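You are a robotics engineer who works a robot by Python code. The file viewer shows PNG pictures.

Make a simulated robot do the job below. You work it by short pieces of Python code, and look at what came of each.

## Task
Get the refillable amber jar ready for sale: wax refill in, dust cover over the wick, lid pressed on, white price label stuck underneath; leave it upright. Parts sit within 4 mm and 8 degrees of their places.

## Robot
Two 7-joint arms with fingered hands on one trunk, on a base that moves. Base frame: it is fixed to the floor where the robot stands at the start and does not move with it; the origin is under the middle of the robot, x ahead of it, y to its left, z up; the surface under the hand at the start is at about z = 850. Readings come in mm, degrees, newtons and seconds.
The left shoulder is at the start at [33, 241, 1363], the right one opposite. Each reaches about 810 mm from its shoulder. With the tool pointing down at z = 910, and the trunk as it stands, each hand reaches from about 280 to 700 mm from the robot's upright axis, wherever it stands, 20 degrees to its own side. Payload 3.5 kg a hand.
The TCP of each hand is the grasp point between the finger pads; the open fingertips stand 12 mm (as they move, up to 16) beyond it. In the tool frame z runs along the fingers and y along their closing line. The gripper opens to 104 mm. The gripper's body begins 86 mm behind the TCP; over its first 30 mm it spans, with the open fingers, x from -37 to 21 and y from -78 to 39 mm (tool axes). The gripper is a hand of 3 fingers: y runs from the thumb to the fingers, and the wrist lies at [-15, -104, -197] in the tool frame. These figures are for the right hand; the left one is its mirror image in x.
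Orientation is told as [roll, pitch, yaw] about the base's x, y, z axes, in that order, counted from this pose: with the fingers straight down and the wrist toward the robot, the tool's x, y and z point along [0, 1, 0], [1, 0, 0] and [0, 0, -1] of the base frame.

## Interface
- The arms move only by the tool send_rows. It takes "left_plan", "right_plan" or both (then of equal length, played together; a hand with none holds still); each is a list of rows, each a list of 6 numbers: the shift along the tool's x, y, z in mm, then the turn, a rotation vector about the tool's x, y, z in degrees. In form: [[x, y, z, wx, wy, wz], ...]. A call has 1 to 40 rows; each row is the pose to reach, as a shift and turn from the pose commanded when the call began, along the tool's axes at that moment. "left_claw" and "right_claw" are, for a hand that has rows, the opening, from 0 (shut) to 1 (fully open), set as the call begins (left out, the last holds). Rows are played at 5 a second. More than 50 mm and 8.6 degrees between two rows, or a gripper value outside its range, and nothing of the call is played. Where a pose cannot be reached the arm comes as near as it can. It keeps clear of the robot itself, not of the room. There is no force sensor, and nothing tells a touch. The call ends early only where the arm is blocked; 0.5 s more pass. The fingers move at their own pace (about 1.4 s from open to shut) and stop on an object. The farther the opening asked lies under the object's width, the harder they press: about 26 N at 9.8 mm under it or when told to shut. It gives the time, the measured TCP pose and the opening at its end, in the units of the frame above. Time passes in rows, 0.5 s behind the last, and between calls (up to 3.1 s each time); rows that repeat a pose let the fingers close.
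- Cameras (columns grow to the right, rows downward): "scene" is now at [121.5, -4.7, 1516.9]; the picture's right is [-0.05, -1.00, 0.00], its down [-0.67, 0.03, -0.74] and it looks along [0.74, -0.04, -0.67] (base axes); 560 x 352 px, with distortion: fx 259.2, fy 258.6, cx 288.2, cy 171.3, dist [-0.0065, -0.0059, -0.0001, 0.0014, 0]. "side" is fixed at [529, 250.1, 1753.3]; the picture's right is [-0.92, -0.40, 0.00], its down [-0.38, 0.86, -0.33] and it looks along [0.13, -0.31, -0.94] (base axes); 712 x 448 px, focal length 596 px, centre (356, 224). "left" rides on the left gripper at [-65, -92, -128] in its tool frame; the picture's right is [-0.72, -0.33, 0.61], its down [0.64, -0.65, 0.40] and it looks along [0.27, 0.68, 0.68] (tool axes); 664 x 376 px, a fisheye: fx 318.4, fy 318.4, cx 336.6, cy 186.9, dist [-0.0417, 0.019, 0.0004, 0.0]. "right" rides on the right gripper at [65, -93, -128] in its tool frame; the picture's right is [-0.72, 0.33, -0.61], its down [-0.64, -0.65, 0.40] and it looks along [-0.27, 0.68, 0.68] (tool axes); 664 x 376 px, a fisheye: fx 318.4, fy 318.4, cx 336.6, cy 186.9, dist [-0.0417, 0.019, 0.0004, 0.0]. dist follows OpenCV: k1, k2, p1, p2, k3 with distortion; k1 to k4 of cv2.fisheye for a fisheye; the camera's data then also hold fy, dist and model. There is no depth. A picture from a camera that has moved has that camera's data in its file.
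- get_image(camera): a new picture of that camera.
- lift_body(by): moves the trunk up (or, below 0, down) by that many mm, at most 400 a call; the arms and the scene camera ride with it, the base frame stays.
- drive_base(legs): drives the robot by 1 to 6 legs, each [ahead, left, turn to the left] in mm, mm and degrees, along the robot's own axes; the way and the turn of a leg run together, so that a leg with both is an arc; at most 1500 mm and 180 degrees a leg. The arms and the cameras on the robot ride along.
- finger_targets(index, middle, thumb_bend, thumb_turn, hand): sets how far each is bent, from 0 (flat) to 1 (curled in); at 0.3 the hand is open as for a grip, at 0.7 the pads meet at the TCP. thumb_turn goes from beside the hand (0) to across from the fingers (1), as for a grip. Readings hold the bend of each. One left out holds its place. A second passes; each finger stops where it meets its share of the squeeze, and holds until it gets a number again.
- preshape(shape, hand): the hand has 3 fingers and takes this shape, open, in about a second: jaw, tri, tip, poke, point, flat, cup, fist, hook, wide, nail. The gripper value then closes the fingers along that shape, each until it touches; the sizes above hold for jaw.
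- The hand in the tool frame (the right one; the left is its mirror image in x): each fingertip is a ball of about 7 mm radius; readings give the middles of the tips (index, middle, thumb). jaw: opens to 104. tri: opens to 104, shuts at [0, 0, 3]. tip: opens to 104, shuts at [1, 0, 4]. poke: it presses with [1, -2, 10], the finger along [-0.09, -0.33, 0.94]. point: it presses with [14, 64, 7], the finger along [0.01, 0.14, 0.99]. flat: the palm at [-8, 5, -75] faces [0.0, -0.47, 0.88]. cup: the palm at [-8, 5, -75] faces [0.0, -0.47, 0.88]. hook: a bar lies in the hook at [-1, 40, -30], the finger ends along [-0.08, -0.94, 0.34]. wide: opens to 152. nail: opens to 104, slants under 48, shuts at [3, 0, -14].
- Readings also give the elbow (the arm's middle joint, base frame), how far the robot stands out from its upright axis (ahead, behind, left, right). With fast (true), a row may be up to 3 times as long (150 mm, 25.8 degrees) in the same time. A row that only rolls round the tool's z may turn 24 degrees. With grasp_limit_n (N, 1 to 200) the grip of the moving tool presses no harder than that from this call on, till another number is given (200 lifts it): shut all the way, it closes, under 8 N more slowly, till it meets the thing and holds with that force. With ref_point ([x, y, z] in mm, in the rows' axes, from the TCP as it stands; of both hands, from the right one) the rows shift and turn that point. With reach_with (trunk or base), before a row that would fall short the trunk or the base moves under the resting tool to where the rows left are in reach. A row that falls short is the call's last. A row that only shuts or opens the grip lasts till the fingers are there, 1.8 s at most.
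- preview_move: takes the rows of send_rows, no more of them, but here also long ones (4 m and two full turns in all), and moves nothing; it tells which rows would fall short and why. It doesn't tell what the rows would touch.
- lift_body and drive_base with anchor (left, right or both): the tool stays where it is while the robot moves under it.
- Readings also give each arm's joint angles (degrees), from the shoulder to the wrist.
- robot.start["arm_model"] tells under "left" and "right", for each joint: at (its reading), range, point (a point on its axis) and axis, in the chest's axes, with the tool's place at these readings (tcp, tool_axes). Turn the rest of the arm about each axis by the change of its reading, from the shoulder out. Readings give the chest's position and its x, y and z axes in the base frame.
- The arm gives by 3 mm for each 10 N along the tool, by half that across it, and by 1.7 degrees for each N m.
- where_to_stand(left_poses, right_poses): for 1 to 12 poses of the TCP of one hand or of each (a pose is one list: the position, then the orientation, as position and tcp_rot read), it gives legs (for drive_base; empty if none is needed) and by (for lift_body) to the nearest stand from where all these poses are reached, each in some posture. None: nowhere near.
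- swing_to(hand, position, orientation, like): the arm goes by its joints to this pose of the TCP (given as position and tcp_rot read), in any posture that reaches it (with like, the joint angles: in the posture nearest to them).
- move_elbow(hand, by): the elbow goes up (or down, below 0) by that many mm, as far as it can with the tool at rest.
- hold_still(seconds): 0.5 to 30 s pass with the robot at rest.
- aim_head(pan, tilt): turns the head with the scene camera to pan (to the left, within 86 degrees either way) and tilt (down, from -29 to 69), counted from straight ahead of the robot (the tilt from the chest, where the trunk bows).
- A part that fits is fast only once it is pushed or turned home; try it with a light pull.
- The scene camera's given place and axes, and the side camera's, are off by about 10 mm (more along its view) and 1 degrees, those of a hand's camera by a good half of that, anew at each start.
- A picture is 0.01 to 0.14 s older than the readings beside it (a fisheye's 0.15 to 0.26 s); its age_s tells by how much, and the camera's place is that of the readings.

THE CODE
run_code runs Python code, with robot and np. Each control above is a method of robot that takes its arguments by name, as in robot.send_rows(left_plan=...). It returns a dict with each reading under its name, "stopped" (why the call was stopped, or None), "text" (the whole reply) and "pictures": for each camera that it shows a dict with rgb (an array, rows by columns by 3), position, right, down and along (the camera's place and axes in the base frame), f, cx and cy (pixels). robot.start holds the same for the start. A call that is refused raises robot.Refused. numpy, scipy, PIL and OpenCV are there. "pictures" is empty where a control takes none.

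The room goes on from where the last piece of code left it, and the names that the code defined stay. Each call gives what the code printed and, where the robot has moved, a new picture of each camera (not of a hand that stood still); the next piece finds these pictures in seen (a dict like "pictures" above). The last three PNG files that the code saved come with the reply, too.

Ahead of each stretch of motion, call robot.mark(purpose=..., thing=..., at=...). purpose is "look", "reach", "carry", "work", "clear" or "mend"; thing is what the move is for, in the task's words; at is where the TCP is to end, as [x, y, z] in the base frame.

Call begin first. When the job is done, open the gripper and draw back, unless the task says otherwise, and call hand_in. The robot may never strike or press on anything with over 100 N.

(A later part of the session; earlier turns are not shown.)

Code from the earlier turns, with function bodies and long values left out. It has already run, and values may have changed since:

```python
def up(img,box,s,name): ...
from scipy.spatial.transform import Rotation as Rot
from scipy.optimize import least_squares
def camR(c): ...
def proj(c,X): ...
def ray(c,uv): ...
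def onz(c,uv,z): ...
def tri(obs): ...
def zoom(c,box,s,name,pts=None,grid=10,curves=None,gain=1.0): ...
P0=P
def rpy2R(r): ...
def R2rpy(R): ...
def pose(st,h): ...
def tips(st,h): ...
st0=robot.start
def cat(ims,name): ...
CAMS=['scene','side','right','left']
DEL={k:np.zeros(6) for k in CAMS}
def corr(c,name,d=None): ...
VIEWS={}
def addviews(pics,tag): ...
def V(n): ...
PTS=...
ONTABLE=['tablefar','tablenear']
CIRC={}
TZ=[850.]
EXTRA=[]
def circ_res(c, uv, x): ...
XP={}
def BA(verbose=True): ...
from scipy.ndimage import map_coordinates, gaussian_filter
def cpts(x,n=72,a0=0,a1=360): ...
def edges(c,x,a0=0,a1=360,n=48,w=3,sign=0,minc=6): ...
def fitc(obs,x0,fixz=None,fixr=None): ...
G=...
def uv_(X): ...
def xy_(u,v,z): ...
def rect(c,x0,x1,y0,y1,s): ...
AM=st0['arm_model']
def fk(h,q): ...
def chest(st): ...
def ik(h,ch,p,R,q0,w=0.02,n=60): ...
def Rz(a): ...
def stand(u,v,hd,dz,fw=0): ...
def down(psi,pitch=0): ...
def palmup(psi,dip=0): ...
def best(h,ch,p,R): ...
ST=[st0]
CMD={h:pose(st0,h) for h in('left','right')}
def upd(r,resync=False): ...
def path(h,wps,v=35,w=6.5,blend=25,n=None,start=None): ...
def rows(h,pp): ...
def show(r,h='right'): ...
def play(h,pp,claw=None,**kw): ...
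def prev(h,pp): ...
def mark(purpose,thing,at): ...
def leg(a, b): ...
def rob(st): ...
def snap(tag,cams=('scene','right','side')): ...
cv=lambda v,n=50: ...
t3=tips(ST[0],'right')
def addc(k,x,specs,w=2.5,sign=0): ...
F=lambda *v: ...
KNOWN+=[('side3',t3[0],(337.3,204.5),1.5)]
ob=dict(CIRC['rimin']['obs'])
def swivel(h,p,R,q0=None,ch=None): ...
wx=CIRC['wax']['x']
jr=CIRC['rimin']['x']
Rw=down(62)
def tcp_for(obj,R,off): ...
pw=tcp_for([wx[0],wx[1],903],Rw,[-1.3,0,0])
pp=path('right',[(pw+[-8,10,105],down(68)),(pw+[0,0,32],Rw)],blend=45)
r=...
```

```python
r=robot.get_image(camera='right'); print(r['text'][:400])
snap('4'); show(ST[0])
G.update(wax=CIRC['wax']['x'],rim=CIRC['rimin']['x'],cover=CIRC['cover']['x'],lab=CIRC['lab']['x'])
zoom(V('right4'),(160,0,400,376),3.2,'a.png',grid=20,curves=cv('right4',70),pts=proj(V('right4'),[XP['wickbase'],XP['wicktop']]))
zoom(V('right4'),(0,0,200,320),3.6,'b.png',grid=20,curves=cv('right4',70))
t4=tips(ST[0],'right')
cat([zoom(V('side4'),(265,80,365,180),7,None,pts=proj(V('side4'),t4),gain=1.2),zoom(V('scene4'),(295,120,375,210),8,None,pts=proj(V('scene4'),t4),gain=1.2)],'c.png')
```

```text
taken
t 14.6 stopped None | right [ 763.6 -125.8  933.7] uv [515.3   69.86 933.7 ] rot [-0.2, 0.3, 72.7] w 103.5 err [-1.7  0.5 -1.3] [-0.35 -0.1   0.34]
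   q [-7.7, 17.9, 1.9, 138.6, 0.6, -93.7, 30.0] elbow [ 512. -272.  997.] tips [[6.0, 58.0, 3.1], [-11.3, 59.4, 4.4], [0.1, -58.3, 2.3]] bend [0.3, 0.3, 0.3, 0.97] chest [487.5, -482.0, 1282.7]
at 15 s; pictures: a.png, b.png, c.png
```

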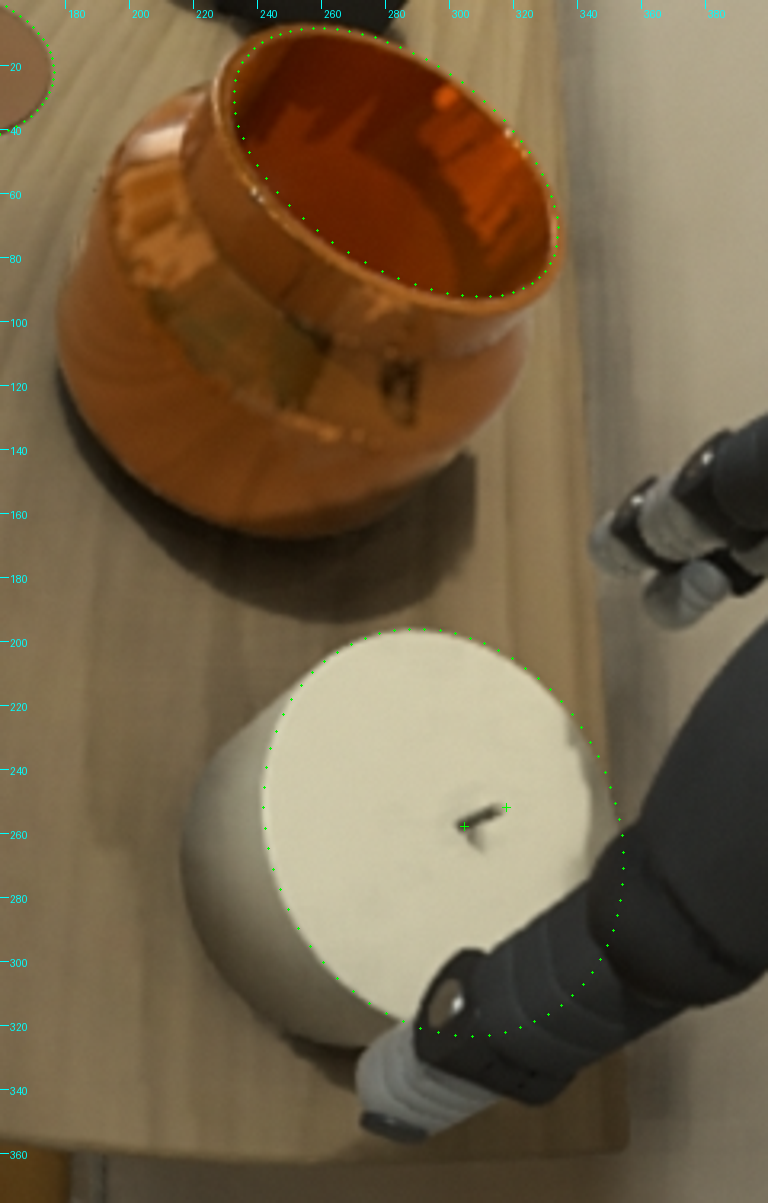

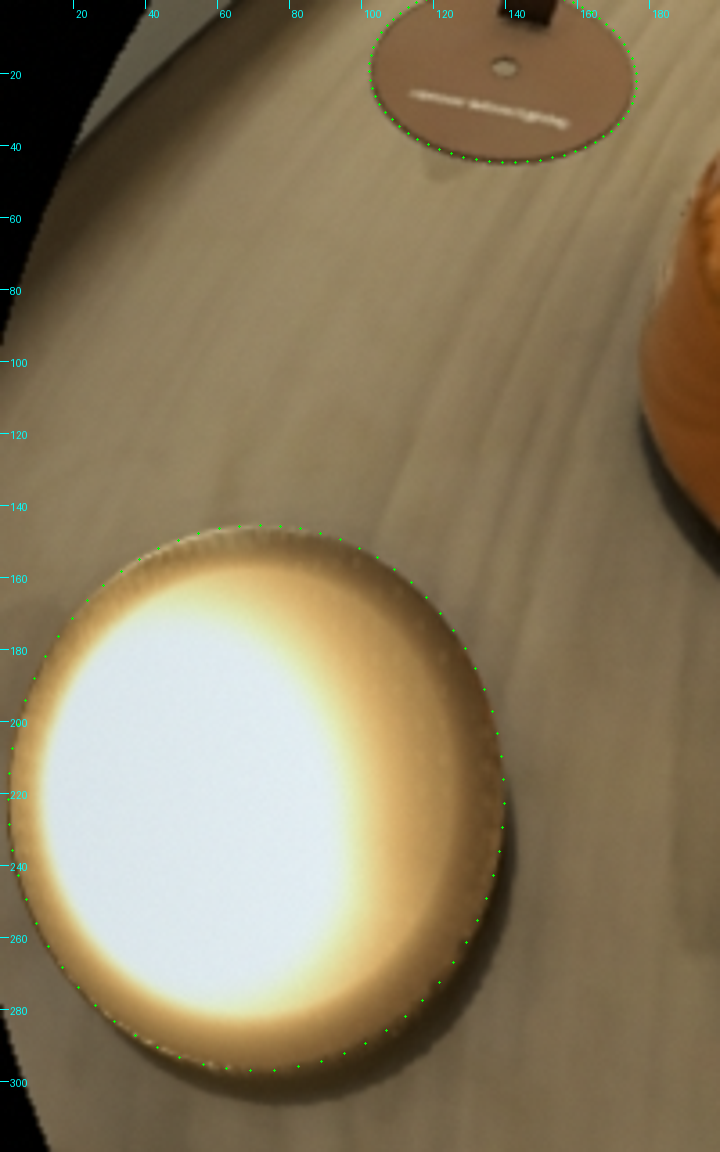

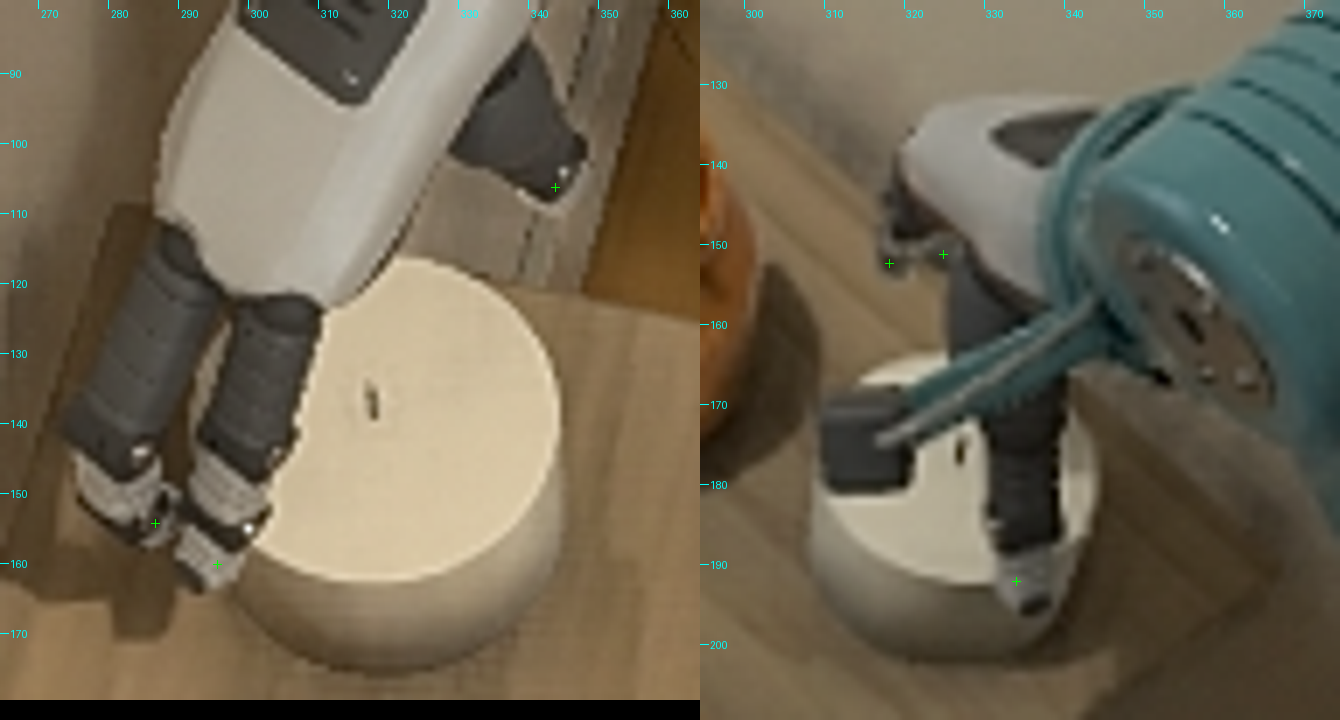

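```python
def campose(c):
    # TCP pose from the right camera's nominal pose
    return Rc2t(c)
Rct=camR(P0['right'])@pose(st0,'right')[1]   # tool -> cam
tct=pose(st0,'right')[1].T@(P0['right']['position']-pose(st0,'right')[0])
def Rc2t(c): R=camR(c).T@Rct; return np.array(c['position'])-R@tct, R
print(tct); p,R=campose(VIEWS['right4'][1]); print(p,R2rpy(R))
def addc2(k,v,a0=0,a1=360,w=3,sign=0,keep=None,minc=6):
    u=edges(V(v),CIRC[k]['x'],a0,a1,n=max(12,int((a1-a0)/5)),w=w,sign=sign,minc=minc)
    if keep is not None: u=u[keep(u)]
    CIRC[k]['obs']=[o for o in CIRC[k]['obs'] if o[0]!=v]+[(v,u)]; return u
u1=addc2('wax','right4',w=3,sign=-1,keep=lambda u:(u[:,0]<335)&~((u[:,0]>283)&(u[:,1]>280)))
u2=addc2('rimin','right4',w=3,sign=1)
u3=addc2('rimin','right3',w=3.5,sign=1,keep=lambda u:(u[:,0]-285)*0.55+(u[:,1]-300)<0)
u4=addc2('cover','right4',w=2,keep=lambda u:u[:,1]>8)
PTS['wickbase']+=[('right4',(303.8,257.4))]; PTS['hole']+=[('right4',(139.8,18.2))]
KNOWN+=[('side4',t4[0],(294.5,160),1.5),('scene4',t4[2],(335,192.3),1),('scene4',t4[0],(318.5,152),1)]
# per-view pose noise for hand camera views
VN={}
def V(n):
    k,c=VIEWS[n]; return corr(c,k,DEL[k]+VN.get(n,0))
def BA(verbose=True,only=None):
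    pn=list(PTS); cn=list(CIRC)
    used={v for k in pn for v,_ in PTS[k]}|{v for k in cn for v,_ in CIRC[k]['obs']}|{k[0] for k in KNOWN}
    vn=sorted(v for v in used if not v.startswith('side'))
    x0=np.concatenate([DEL[k] for k in CAMS]+[TZ]+[XP[k] if k in XP else tri([(V(v),uv) for v,uv in PTS[k]])[0] for k in pn]+[CIRC[k]['x'] for k in cn]+[VN.get(v,np.zeros(6)) for v in vn])
    def unpack(x):
        D={k:x[6*i:6*i+6] for i,k in enumerate(CAMS)}; tz=x[24]
        X={k:x[25+3*i:28+3*i] for i,k in enumerate(pn)}; o=25+3*len(pn)
        Cc={k:x[o+4*i:o+4*i+4] for i,k in enumerate(cn)}; o+=4*len(cn)
        return D,tz,X,Cc,{v:x[o+6*i:o+6*i+6] for i,v in enumerate(vn)}
    def res(x,det=False):
        D,tz,X,Cc,N=unpack(x); r=[]; info={}
        cams={n:corr(VIEWS[n][1],VIEWS[n][0],D[VIEWS[n][0]]+N.get(n,0)) for n in used}
        for k in CAMS:
            s=np.array([6,6,10,.7,.7,.7])*(0.6 if k in('left','right') else 1); r.append(D[k]/s)
        for v in vn: r.append(N[v]/np.array([.4,.4,.4,.08,.08,.08]))
        r.append([(tz-850)/6])
        for v,Xk,uv,sg in KNOWN:
            e=(proj(cams[v],Xk)[0]-uv); r.append(e/sg); info.setdefault('known '+v,[]).append(e.round(1).tolist())
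        for k in pn:
            for v,uv in PTS[k]:
                e=(proj(cams[v],X[k])[0]-uv); r.append(e/0.6); info.setdefault(k,[]).append(e.round(1).tolist())
            if k in ONTABLE: r.append([(X[k][2]-tz)/1.0])
        for k in cn:
            for v,uv in CIRC[k]['obs']:
                e=circ_res(cams[v],uv,Cc[k]); r.append(e/0.5*np.sqrt(min(1,8/len(e)))); info.setdefault('c '+k,[]).append((v,round(float(np.sqrt(np.mean(e**2))),2)))
        for f in EXTRA: r.append(np.atleast_1d(f(tz,X,Cc)))
        return info if det else np.concatenate(r)
    s=least_squares(res,x0,loss='soft_l1',f_scale=2,x_scale='jac',max_nfev=8)
    D,tz,X,Cc,N=unpack(s.x); cov=np.linalg.pinv(s.jac.T@s.jac); sd=unpack(np.sqrt(np.diag(cov)))
    DEL.update(D); TZ[0]=tz; XP.update(X); VN.update(N)
    for k in cn: CIRC[k]['x']=Cc[k]
    if verbose:
        info=res(s.x,True)
        for k in CAMS: print(k,D[k],sd[0][k])
        print('tz',tz,sd[1])
        for k in pn:
            if only is None or k in only: print(k,X[k],sd[2][k],info[k])
        for k in cn: print(k,Cc[k],sd[3][k],info['c '+k])
        for k in info:
            if k.startswith('known'): print(k,info[k])
        for v in vn: print(v,N[v])
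import time; t=time.time(); BA(only=['wickbase','wicktop','hole']); print(time.time()-t)
cat([zoom(V('right4'),(215,0,345,105),6,None,curves=[u2]),zoom(V('right3'),(235,200,345,320),6,None,curves=[u3])],'a.png')
```

```text
[  64.9  -90.8 -128.4]
[ 764.73 -127.42  934.49] [-0.09  0.26 72.83]
scene [0.   4.01 0.48 1.48 0.23 0.18] [1.78 1.73 1.31 0.15 0.15 0.14]
side [-0.88 -4.1   5.4   0.5   0.33  0.17] [2.68 2.73 1.61 0.19 0.18 0.13]
right [ 1.01  2.65 -4.33  0.15  0.31  0.02] [0.71 0.81 0.86 0.11 0.1  0.12]
left [ 0.67 -2.73  0.64  0.21 -0.51  0.04] [1.04 0.94 1.16 0.17 0.19 0.18]
tz 846.8232285126296 1.3626101855245345
wickbase [ 767.93 -126.09  901.23] [0.98 0.76 1.47] [[0.1, 0.1], [0.0, -0.1], [0.3, -0.5], [-0.3, 0.2], [-0.2, -0.0], [0.0, -0.2], [0.3, 0.1], [-0.2, 0.2]]
wicktop [ 767.47 -126.48  916.48] [1.13 0.83 1.53] [[0.2, 0.5], [0.5, 0.2], [0.1, 0.0], [-0.2, -0.3], [0.6, -0.1], [-0.1, -0.1]]
hole [557.4   55.86 848.5 ] [0.76 0.9  1.52] [[0.1, 0.0], [0.3, -0.2], [-0.0, 0.2], [0.2, -0.0], [-0.2, 0.0]]
wax [ 767.12 -126.33  901.36   41.57] [0.81 0.67 1.24 0.19] [('side0', 0.16), ('scene0', 0.12), ('right0', 0.13), ('left0', 0.1), ('scene3', 0.32), ('right4', 0.41)]
lab [587.08 184.69 923.5   29.36] [0.8  0.76 1.22 0.15] [('side0', 0.17), ('right0', 0.16), ('scene1', 0.67), ('scene2', 0.08), ('scene3', 0.14), ('right2', 0.25), ('right3', 0.17)]
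cover [557.54  55.77 847.84  41.53] [0.65 0.68 1.29 0.15] [('side0', 0.17), ('scene2', 0.21), ('scene3', 0.18), ('right2', 0.39), ('right3', 0.28), ('right4', 0.19)]
rimin [701.15  -0.11 938.83  42.84] [0.67 0.6  1.05 0.14] [('right0', 0.27), ('left0', 0.23), ('scene0', 0.23), ('scene3', 0.21), ('side0', 0.63), ('right4', 0.44), ('right3', 0.81)]
known side0 [[0.9, -0.4], [0.3, -0.5], [2.2, 1.2]]
known scene0 [[-0.2, 0.8], [-0.5, 0.5], [-0.3, -1.0], [0.7, -1.2]]
known right0 [[0.1, 1.0], [-0.2, 1.1], [1.5, -2.9]]
known left0 [[1.0, -0.6], [0.6, -0.3], [-2.5, 0.6]]
known side3 [[0.1, -0.3]]
known side4 [[1.5, -0.2]]
known scene4 [[-0.8, -0.1], [-0.1, 0.5]]
left0 [ 0.01 -0.03  0.    0.01 -0.02  0.  ]
right0 [-0.16  0.17  0.1   0.01  0.06  0.1 ]
right2 [ 0.01  0.05  0.07  0.03 -0.   -0.01]
right3 [-0.25 -0.09  0.22  0.02 -0.01 -0.08]
right4 [ 0.45 -0.09 -0.46 -0.04 -0.04  0.  ]
scene0 [-0.01 -0.07  0.04 -0.01 -0.    0.01]
scene1 [-0.01 -0.05  0.01 -0.02  0.01 -0.01]
scene2 [ 0.01 -0.   -0.   -0.   -0.01 -0.  ]
scene3 [ 0.08  0.12 -0.05  0.04 -0.02  0.  ]
scene4 [-0.06  0.03  0.01  0.01  0.03 -0.  ]
15.06779956817627
at 15 s; pictures: a.png
```

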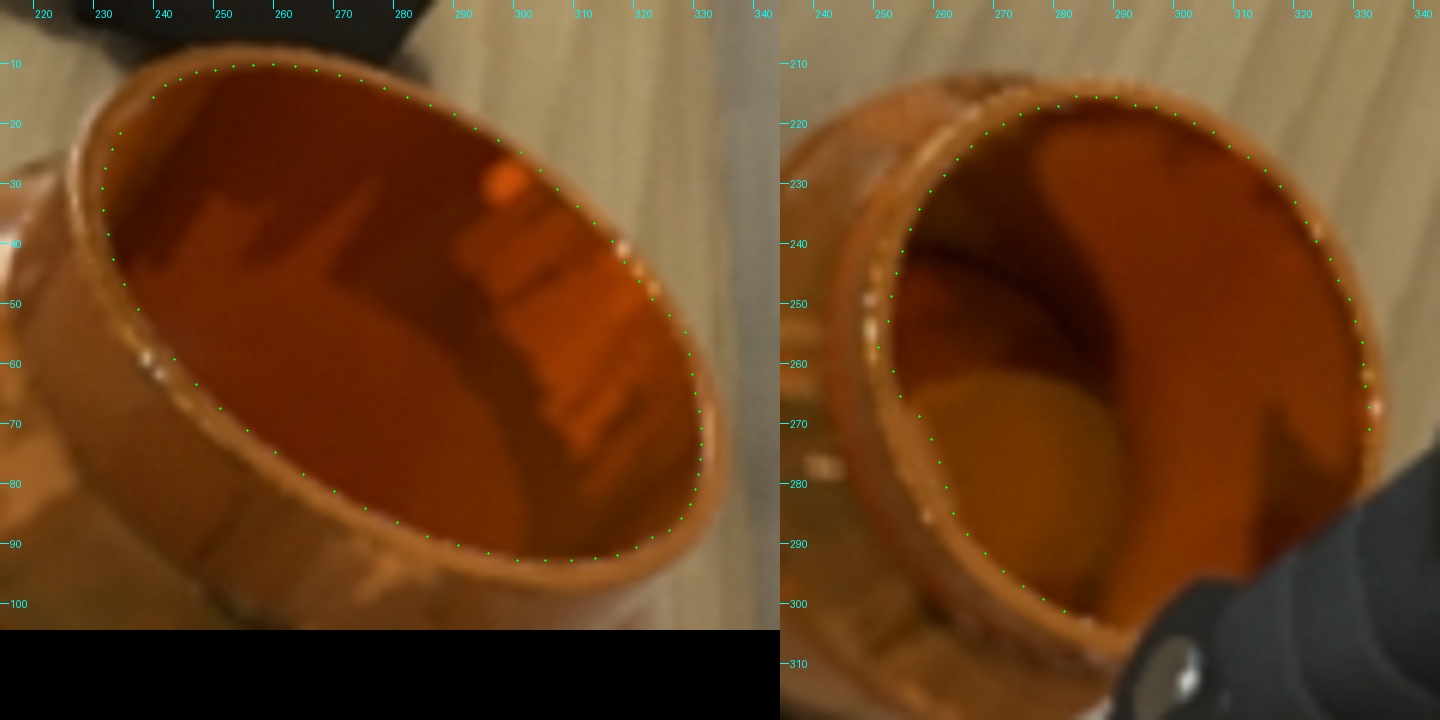

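```python
for v,p,rot in [('right0',[444.8,-226.7,1134.4],[0,0,0]),('right2',[562.3,-153.6,1134.8],[0.1,0.1,87.7]),('right3',[676.2,-45.3,1054.8],[0,-.1,95.2]),('right4',[763.6,-125.8,933.7],[-.2,.3,72.7])]:
    c=VIEWS[v][1]; R=rpy2R(rot); print(v,R.T@(c['position']-np.array(p)), Rot.from_matrix(camR(c)@R@Rct.T).as_rotvec(degrees=True),c['position'])
for i in range(3):
    r=robot.get_image(camera='right'); print(r['pictures']['right']['position'],r['pictures']['right']['along'],[k for k in r])
print(seen['right']['position'])
cp_,cR=chest(ST[0]); p,R,_,_=fk('right',ST[0]['right_joint angles']); print(cp_+cR@p,R2rpy(cR@R),CMD['right'][0])
```

```text
right0 [  64.9  -90.8 -128.4] [0. 0. 0.] [ 354.  -161.8 1262.8]
right2 [  64.17  -92.56 -127.13] [-0.11 -0.12  0.14] [ 494.7 -243.3 1262.2]
right3 [  64.26  -92.43 -128.76] [-0.07  0.05  0.18] [ 620.6 -143.4 1183.4]
right4 [  62.88  -92.25 -129.24] [-0.14  0.1   0.  ] [ 675.9 -194.4 1063.2]
[ 675.9 -194.4 1063.2] [ 0.46  0.57 -0.68] ['stopped', 'text', 'taken', 'pictures']
[ 675.9 -194.4 1063.2] [ 0.46  0.57 -0.68] ['stopped', 'text', 'taken', 'pictures']
[ 675.9 -194.4 1063.2] [ 0.46  0.57 -0.68] ['stopped', 'text', 'taken', 'pictures']
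[ 675.9 -194.4 1063.2]
[ 764.64 -126.45  933.4 ] [-0.02  0.26 72.6 ] [ 765.3 -126.3  935. ]
at 15 s; pictures: none, as the robot has not moved
```

```python
tct=np.array([64.5,-92.5,-128.2]); Rct=Rot.from_rotvec([-.08,0.01,.08],degrees=True).as_matrix()@Rct
def hold(h,n=1): return [CMD[h]]*n
wx=CIRC['wax']['x']; jr=CIRC['rimin']['x']
pw=tcp_for([wx[0],wx[1],901.0],Rw,[-1.3,0,0])
mark('reach','wax refill',pw)
r=play('right',path('right',[(pw,Rw)],v=15))
r=play('right',hold('right'),claw=0.0,grasp_limit_n=20)
```

```text
t 15.9 stopped None | right [ 765.2 -124.3  898.8] uv [517.15  71.05 898.8 ] rot [0.0, 0.1, 72.6] w 103.5 err [-0.68  1.64 -2.2 ] [-0.1   0.03  0.24]
   q [-10.7, 16.9, 0.9, 133.6, -1.4, -85.8, 30.7] elbow [ 504. -287.  996.] tips [[6.0, 58.0, 3.1], [-11.3, 59.4, 4.4], [0.1, -58.3, 2.3]] bend [0.3, 0.3, 0.3, 0.97] chest [487.5, -482.0, 1282.7]
t 17.5 stopped None | right [ 765.  -124.6  899.2] uv [516.9   70.79 899.2 ] rot [0.0, 0.1, 72.6] w 78.4 err [-0.88  1.34 -1.8 ] [-0.1   0.03  0.24]
   q [-10.8, 16.9, 0.9, 133.7, -1.4, -85.8, 30.7] elbow [ 504. -287.  996.] tips [[6.0, 45.1, 3.3], [-11.1, 46.5, 4.6], [0.0, -45.9, 2.9]] bend [0.4, 0.4, 0.4, 0.99] chest [487.4, -482.2, 1282.7]
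at 17 s; pictures: scene, right, side
```

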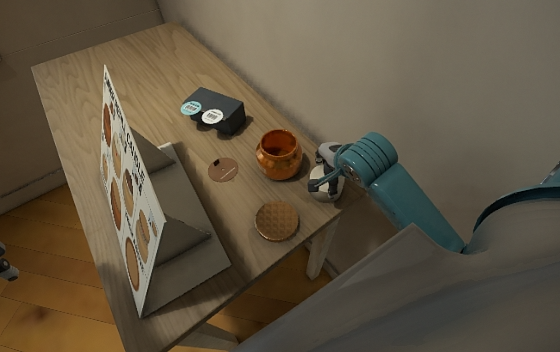

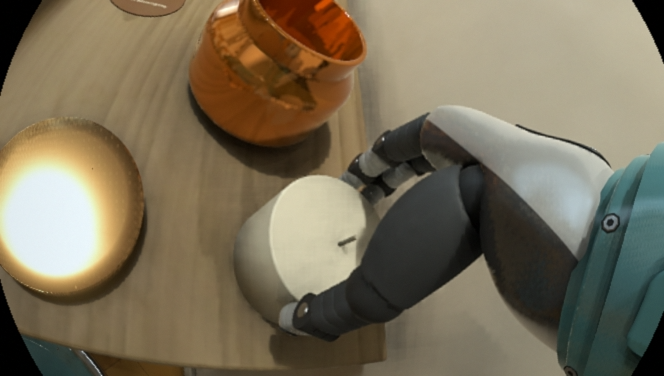

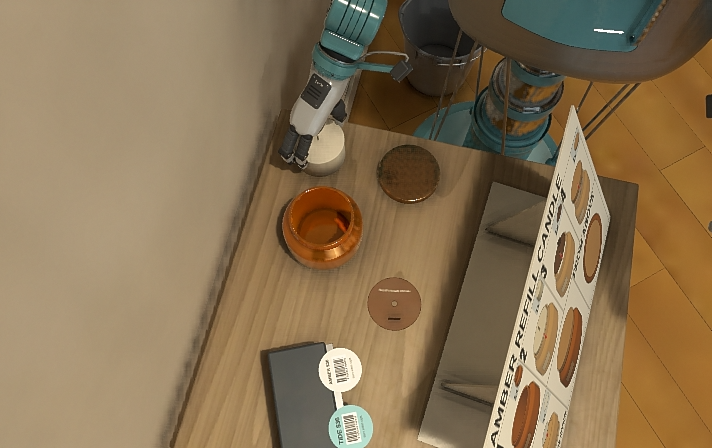

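```python
snap('5')
p5,R5=campose(VIEWS['right5'][1]); print('tcp by cam',p5,R2rpy(R5),CMD['right'][0])
c=V('right5')
kp=lambda u:(u[:,0]<340)&(u[:,1]<292)
u=edges(c,wx,0,360,n=90,w=4,sign=-1); u=u[kp(u)]
x,e=fitc([(c,u)],wx,fixz=wx[2]); print(x,e,'in tool',R5.T@(x[:3]-p5))
x,e=fitc([(c,u)],wx,fixr=41.3); print(x,e,'in tool',R5.T@(x[:3]-p5))
zoom(c,(220,140,400,350),5,'a.png',curves=[proj(c,cpts(wx,90))],pts=list(proj(c,[XP['wickbase'],XP['wicktop']]))+list(proj(c,p5+np.array(ST[0]['right_fingertips'])@R5.T)),gain=1.2)
zoom(V('side5'),(265,90,365,190),8,'b.png',curves=[proj(V('side5'),cpts(wx,40))])
```

```text
tcp by cam [ 764.06 -124.79  900.75] [-0.02  0.23 72.63] [ 765.88 -125.94  901.  ]
[ 767.46 -125.4   901.36   42.13] 0.322452347323443 in tool [-3.43  0.43 -0.61]
[ 765.63 -126.83  903.93   41.3 ] 0.3224523437496523 in tool [-2.11 -1.49 -3.18]
at 17 s; pictures: a.png, b.png
```

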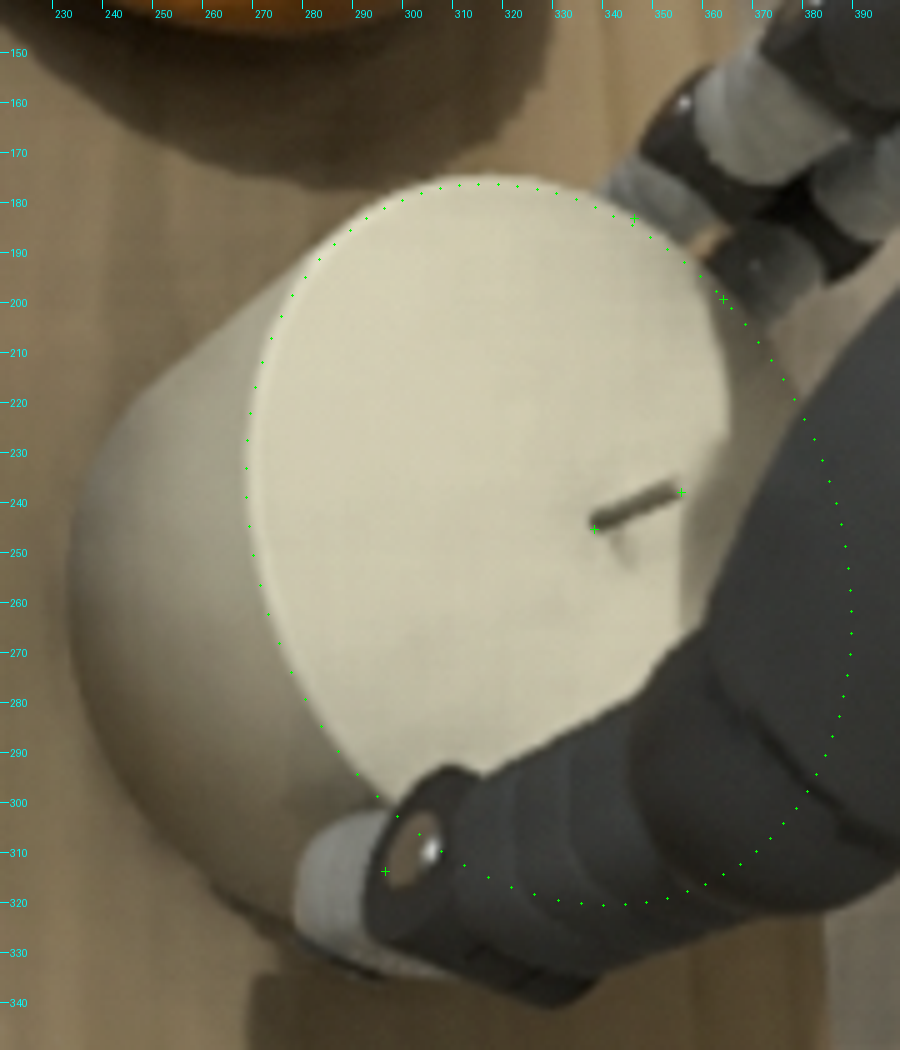

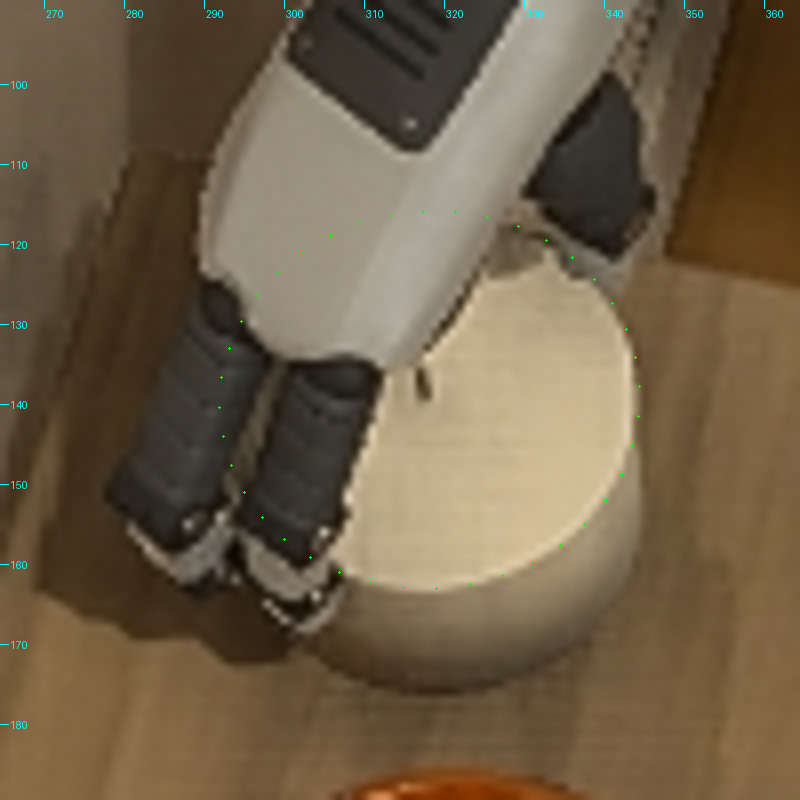

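```python
offw=np.array([-3.0,0.2,-0.7])
bias=CMD['right'][0]-p5
pj=tcp_for([jr[0],jr[1],939+54.5+7],Rw,offw)+bias*0.6
p0=CMD['right'][0]; dirj=(pj-p0)*[1,1,0]; dirj/=np.linalg.norm(dirj)
pp=path('right',[(p0+[0,0,45],Rw),(p0+dirj*22+[0,0,112],Rw),(pj-dirj*25+[0,0,10],Rw),(pj,Rw)],v=24,blend=22)
for p,R in pp: print((p-pj).round(0),end=' ')
r=prev('right',pp)
if 'fall short' not in r['text']:
    mark('carry','wax refill',pj); r=play('right',pp)
```

```text
[  67. -126.  -91.] [  67. -126.  -76.] [  66. -124.  -53.] [  63. -119.  -30.] [  59. -112.   -8.] [  53. -101.   10.] [ 43. -81.  12.] [ 32. -60.  11.] [ 21. -40.  11.] [ 10. -19.   8.] [ 3. -6.  3.] [0. 0. 0.] 12 every row is in reach
right fingertips at the last pose, as now bent (base frame): [[706.0, 45.0, 996.0], [723.0, 41.0, 996.0], [685.0, -44.0, 997.0]]
t 20.3 stopped None | right [ 700.4   -0.4 1000.8] uv [ 475.68  204.58 1000.8 ] rot [-0.2, 0.4, 72.2] w 75.8 err [ 1.07 -0.31  0.85] [-0.44 -0.07 -0.16]
   q [26.3, 12.7, -11.5, 117.4, -3.8, -105.9, 31.6] elbow [ 492. -102. 1019.] tips [[6.9, 41.4, 4.2], [-11.1, 46.5, 4.6], [0.0, -45.9, 2.9]] bend [0.43, 0.41, 0.4, 0.99] chest [487.8, -481.8, 1284.4]
at 20 s; pictures: scene, right, side
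```

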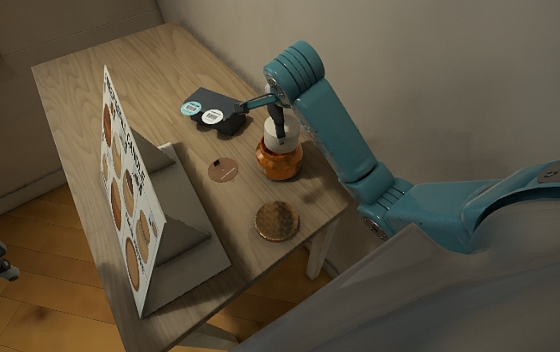

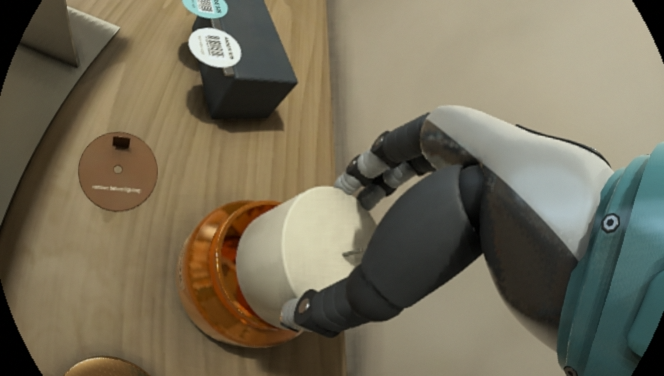

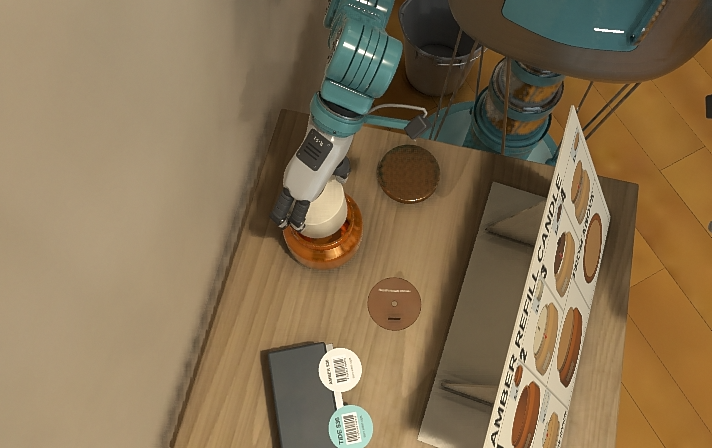

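```python
addviews(seen,'6')
p6,R6=campose(VIEWS['right6'][1]); print('tcp by cam',p6,R2rpy(R6),CMD['right'][0])
w6=p6+R6@offw
cur=lambda c:[proj(c,cpts([*w6,41.5],70)),proj(c,cpts([w6[0],w6[1],w6[2]-54.5,41.5],70))]
cat([zoom(V('right6'),(200,160,400,350),5,None,gain=1.2)],'a.png')
cat([zoom(V('side6'),(270,150,370,275),7,None),zoom(V('scene6'),(250,100,315,185),10,None,gain=1.2)],'b.png')
```

```text
tcp by cam [ 700.85    0.73 1001.87] [-0.16  0.32 72.18] [699.33  -0.09 999.95]
at 20 s; pictures: a.png, b.png
```

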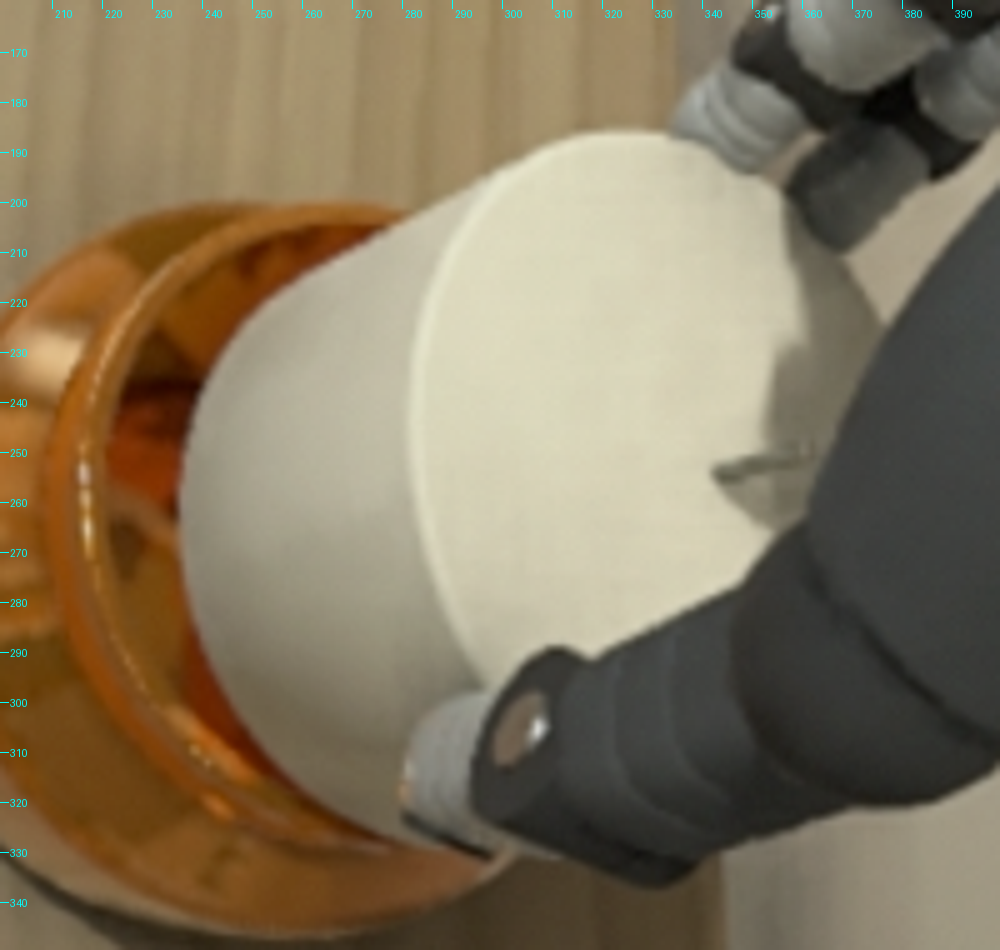

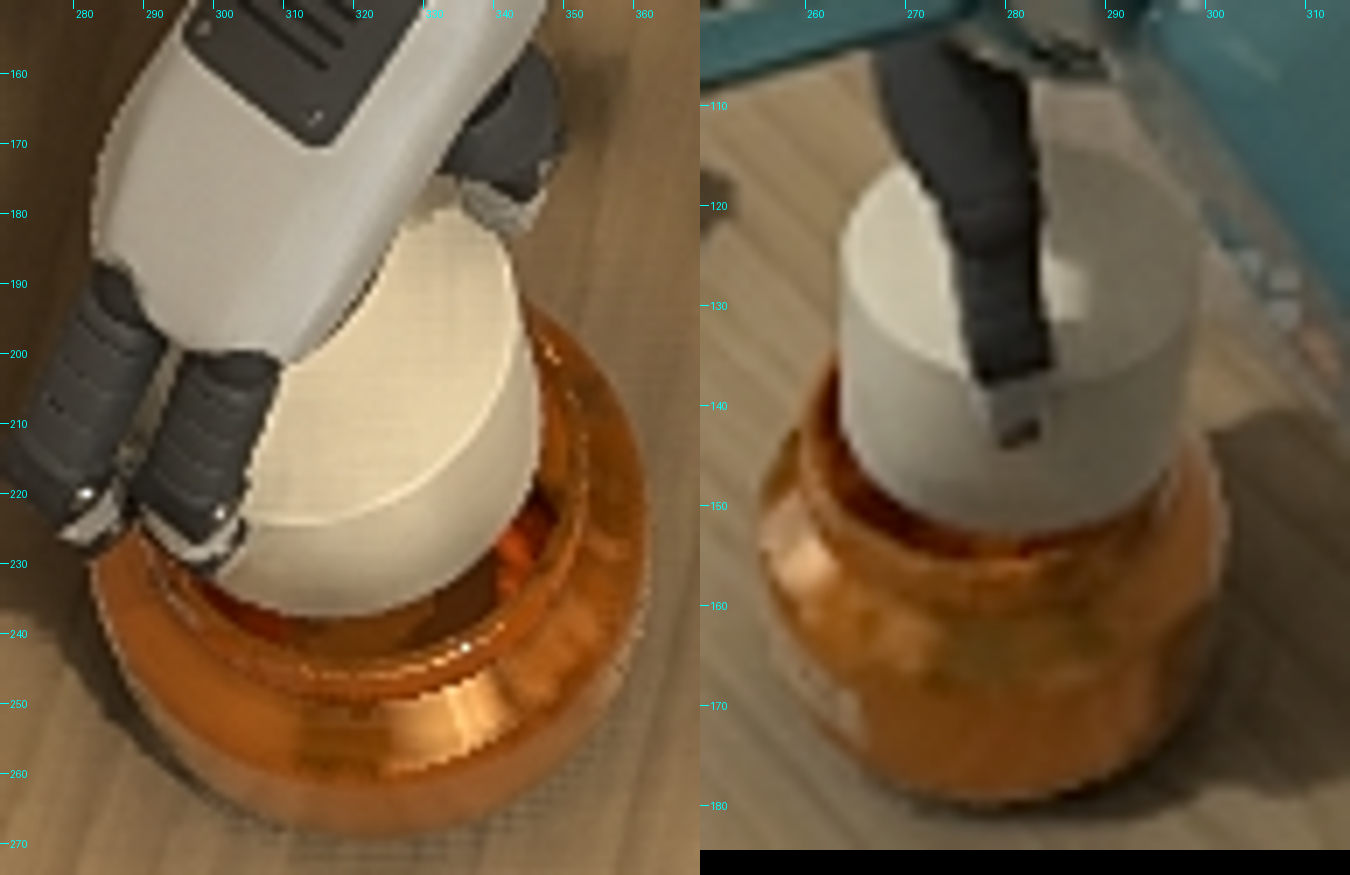

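```python
def ring(cen,tilt,r,dz=0,n=360):
    Rt=Rot.from_rotvec([tilt[0],tilt[1],0],degrees=True).as_matrix(); a=np.linspace(0,2*np.pi,n+1)
    return np.array(cen)+np.stack([r*np.cos(a),r*np.sin(a),np.full(n+1,dz)],1)@Rt.T
def dist_curve(cv_,u):
    u=np.array(u,float); d=np.linalg.norm(u[:,None]-cv_[None,:-1],axis=2); i=d.argmin(1)
    t=cv_[i+1]-cv_[i]; t/=np.linalg.norm(t,axis=1)[:,None]; e=u-cv_[i]
    return e[:,0]*t[:,1]-e[:,1]*t[:,0]
def snap_edge(c,cv_,u,w=1.5,sign=0):
    img=gaussian_filter(c['rgb'].astype(float),(0.5,0.5,0)); out=[]; cen=cv_.mean(0)
    for p in np.array(u,float):
        i=np.linalg.norm(cv_[:-1]-p,axis=1).argmin(); t=cv_[i+1]-cv_[i]; t/=np.linalg.norm(t); n_=np.array([t[1],-t[0]]); n_*=np.sign(n_@(p-cen))
        s=np.arange(-w,w+.01,.1); q=p+s[:,None]*n_
        v=np.stack([map_coordinates(img[...,k],[q[:,1],q[:,0]],order=3,prefilter=False) for k in range(3)],1); g=np.gradient(v,axis=0)
        m=np.linalg.norm(g,axis=1) if sign==0 else sign*g.sum(1); j=m.argmax(); out.append(q[j] if 0<j<len(s)-1 else p)
    return np.array(out)
def fitrings(obs,x0,pts=(),prior=None):
    # obs: (view,r,dz,uv); x=[cx,cy,cz,tx,ty]
    def f(x):
        r=[dist_curve(proj(V(v),ring(x[:3],x[3:5],rr,dz)),u) for v,rr,dz,u in obs]
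        Rt=Rot.from_rotvec([x[3],x[4],0],degrees=True).as_matrix()
        r+=[proj(V(v),x[:3]+Rt@np.array(o,float))[0]-uv for v,o,uv in pts]
        if prior is not None: r.append(prior(x))
        return np.concatenate(r)
    s=least_squares(f,np.array(x0,float),loss='soft_l1',f_scale=.5,diff_step=1e-5,x_scale=1.0)
    return s.x,np.sqrt(np.mean(s.fun**2)),np.sqrt(np.diag(np.linalg.pinv(s.jac.T@s.jac)))*.5
ob=[('right6',41.4,0,[(300,194),(310,188.5),(322,185.8),(332,186.5),(290,205),(284,220),(281.3,240),(282,260),(286,278),(293,293),(372,217),(376,225)]),
('right6',41.2,-54,[(250,222),(243,232),(237.5,246),(235.7,262),(237.5,280),(243,297),(252,312),(263,322)]),
('side6',41.4,0,[(305,224),(312,224.6),(322,223),(332,216.5),(339,206),(342.5,195),(342,186)]),
('side6',41.2,-54,[(302,233.5),(309,237),(317,238),(327,236),(337,229.5),(344,219),(346.8,208)]),
('scene6',41.4,0,[(263.7,124),(266,132),(273,136.5),(287,137),(295,133),(268,117)]),
('scene6',41.2,-54,[(264,142),(268,149),(274,152),(281,153),(290,151),(296,145)])]
wp=[('right6',(0,0,0),(343.8,254.2))]
x,e,sd=fitrings(ob,[*w6,.1,.1],wp); print(x,e,sd)
ob=[(v,rr,dz,snap_edge(V(v),proj(V(v),ring(x[:3],x[3:],rr,dz)),u,sign=-1)) for v,rr,dz,u in ob]
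x,e,sd=fitrings(ob,x,wp); print(x,e,sd)
for v,rr,dz,u in ob: print(v,dz,dist_curve(proj(V(v),ring(x[:3],x[3:],rr,dz)),u).round(1))
Rt=Rot.from_rotvec([x[3],x[4],0],degrees=True).as_matrix()
print('top in tool',R6.T@(x[:3]-p6),'bottom',x[:3]+Rt@[0,0,-54],'tilt in tool',R6.T@[x[3],x[4],0],'jar',jr)
cur=lambda v:[proj(V(v),ring(x[:3],x[3:],41.3,dz,60)) for dz in(0,-54)]+[proj(V(v),cpts(jr,60))]
cat([zoom(V('right6'),(200,160,400,350),4,None,curves=cur('right6')),zoom(V('side6'),(270,150,370,275),6,None,curves=cur('side6'))],'a.png')
xw6=x.copy()
```

```text
[710.66  -3.12 998.98   0.06   4.67] 0.7406009338258445 [0.19 0.23 0.38 0.4  0.31]
[710.75  -3.16 999.12  -0.01   5.01] 0.6494027628239831 [0.19 0.21 0.39 0.36 0.28]
right6 0 [-1.2 -0.2  0.1 -0.4  0.2  0.1  0.4  0.2 -0.4 -0.3  0.3  0.9]
right6 -54 [-1.5 -0.4  0.5  1.1  1.4  1.4 -0.6 -1. ]
side6 0 [-0.1 -0.3 -0.3 -0.3  1.3 -0.9 -0.5]
side6 -54 [-0.3  0.1  0.3  0.2  0.2 -0.4  0. ]
scene6 0 [ 0.1 -0.4 -0.7 -0.9 -0.8  0.8]
scene6 -54 [-0.1  0.2  0.2 -0.1  0.  -0.8]
top in tool [-10.61  -0.65   2.79] bottom [706.03  -3.17 945.33] tilt in tool [ 1.54  4.77 -0.03] jar [701.15  -0.11 938.83  42.84]
at 20 s; pictures: a.png
```

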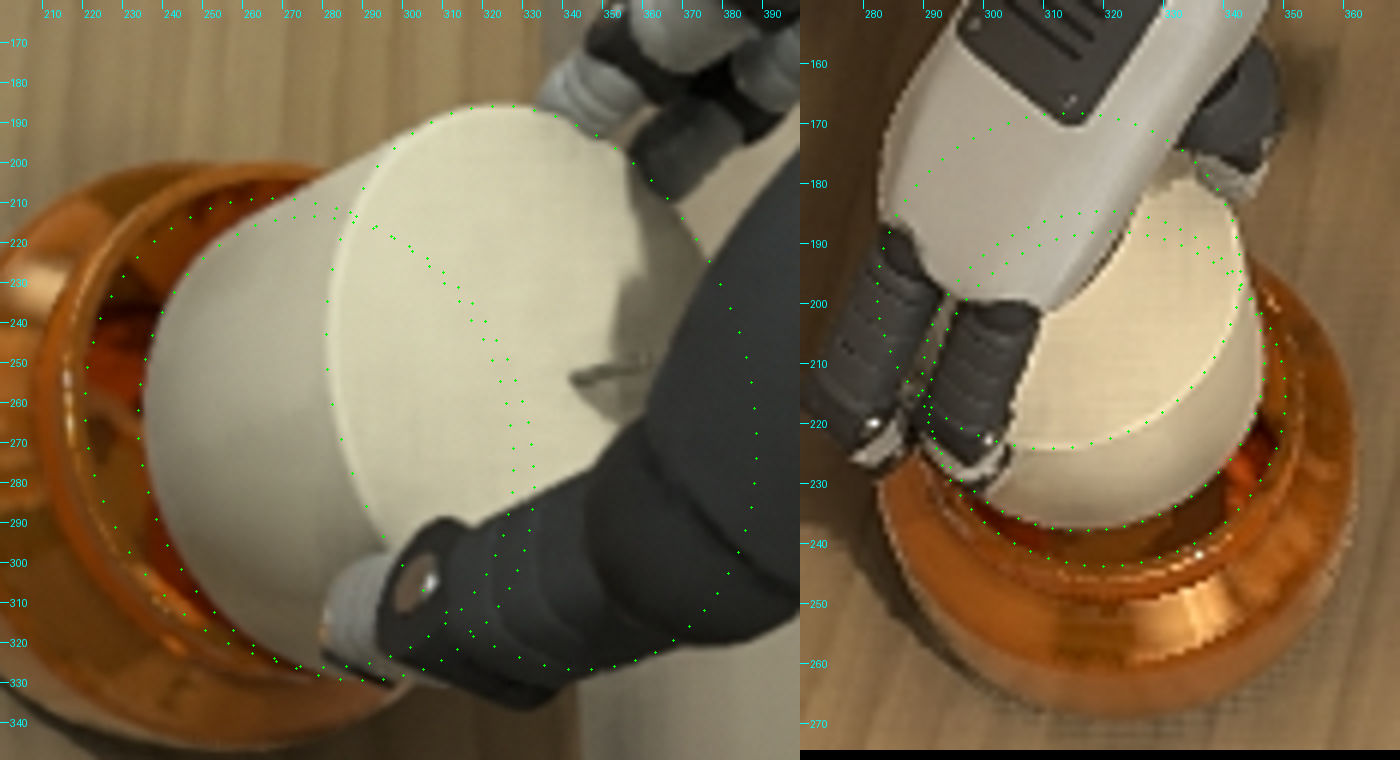

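```python
def rv2R(v): return Rot.from_rotvec(np.array(v,float),degrees=True).as_matrix()
def objmove(base,ref,ref_new,rv):
    # move the commanded pose so that point ref (riding with the tool) goes to ref_new while turning by rv (base axes)
    p,R=base; Q=rv2R(rv); return np.array(ref_new,float)+Q@(p-ref), Q@R
bot=xw6[:3]+Rt@[0,0,-54]; base6=CMD['right']; tl_=np.array([xw6[3],xw6[4],0])
wps=[objmove(base6,bot,[jr[0],jr[1],944.5],-0.6*tl_),objmove(base6,bot,[jr[0],jr[1],929],-tl_)]
pp=path('right',wps,v=5,w=1.5,blend=4); print(len(pp))
mark('carry','wax refill',pp[-1][0]); r=play('right',pp)
```

```text
8
t 22.2 stopped None | right [689.4   2.1 982.9] uv [465.31 209.02 982.9 ] rot [-4.7, -1.5, 72.6] w 75.7 err [-0.3  -0.86  0.07] [-0.    0.08  0.18]
   q [25.8, 12.3, -16.9, 114.7, -9.3, -103.8, 32.9] elbow [ 488. -103. 1018.] tips [[6.0, 43.1, 4.8], [-11.1, 46.5, 4.6], [-0.8, -45.3, 2.6]] bend [0.42, 0.4, 0.41, 0.99] chest [488.1, -481.9, 1284.4]
at 22 s; pictures: scene, right, side
```

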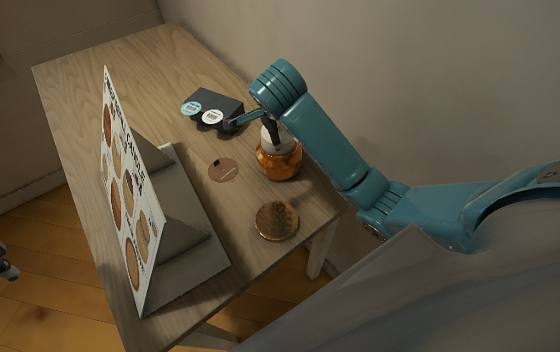

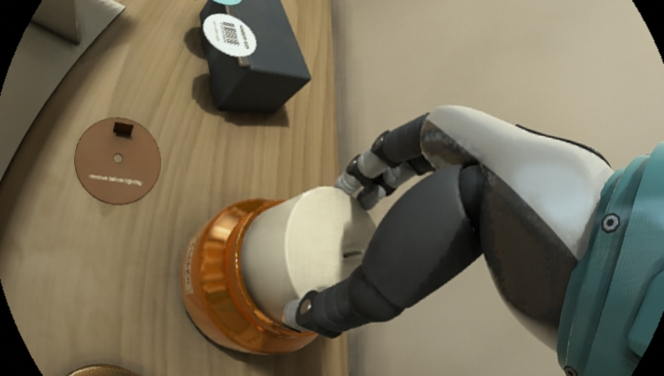

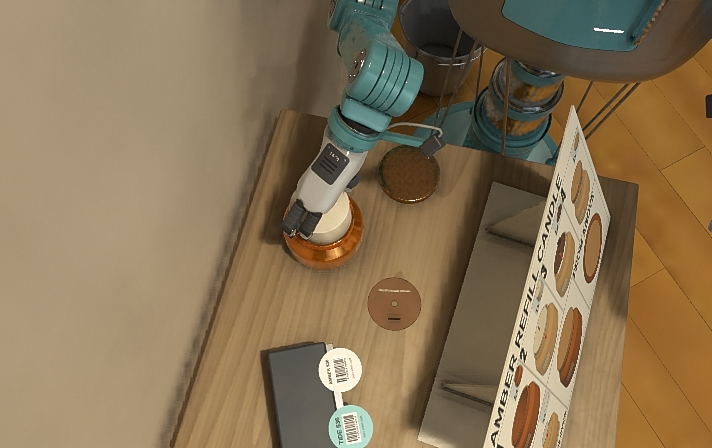

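```python
addviews(seen,'7')
cur=lambda v:[proj(V(v),ring([jr[0],jr[1],983],[0,0],41.3,dz,60)) for dz in(0,)]+[proj(V(v),cpts(jr,60))]
zoom(V('right7'),(175,160,400,365),5,'a.png',gain=1.2,curves=cur('right7'))
cat([zoom(V('side7'),(270,170,370,275),7,None,curves=cur('side7')),zoom(V('scene7'),(250,105,315,185),10,None,gain=1.2,curves=cur('scene7'))],'b.png')
```

```text
at 22 s; pictures: a.png, b.png
```

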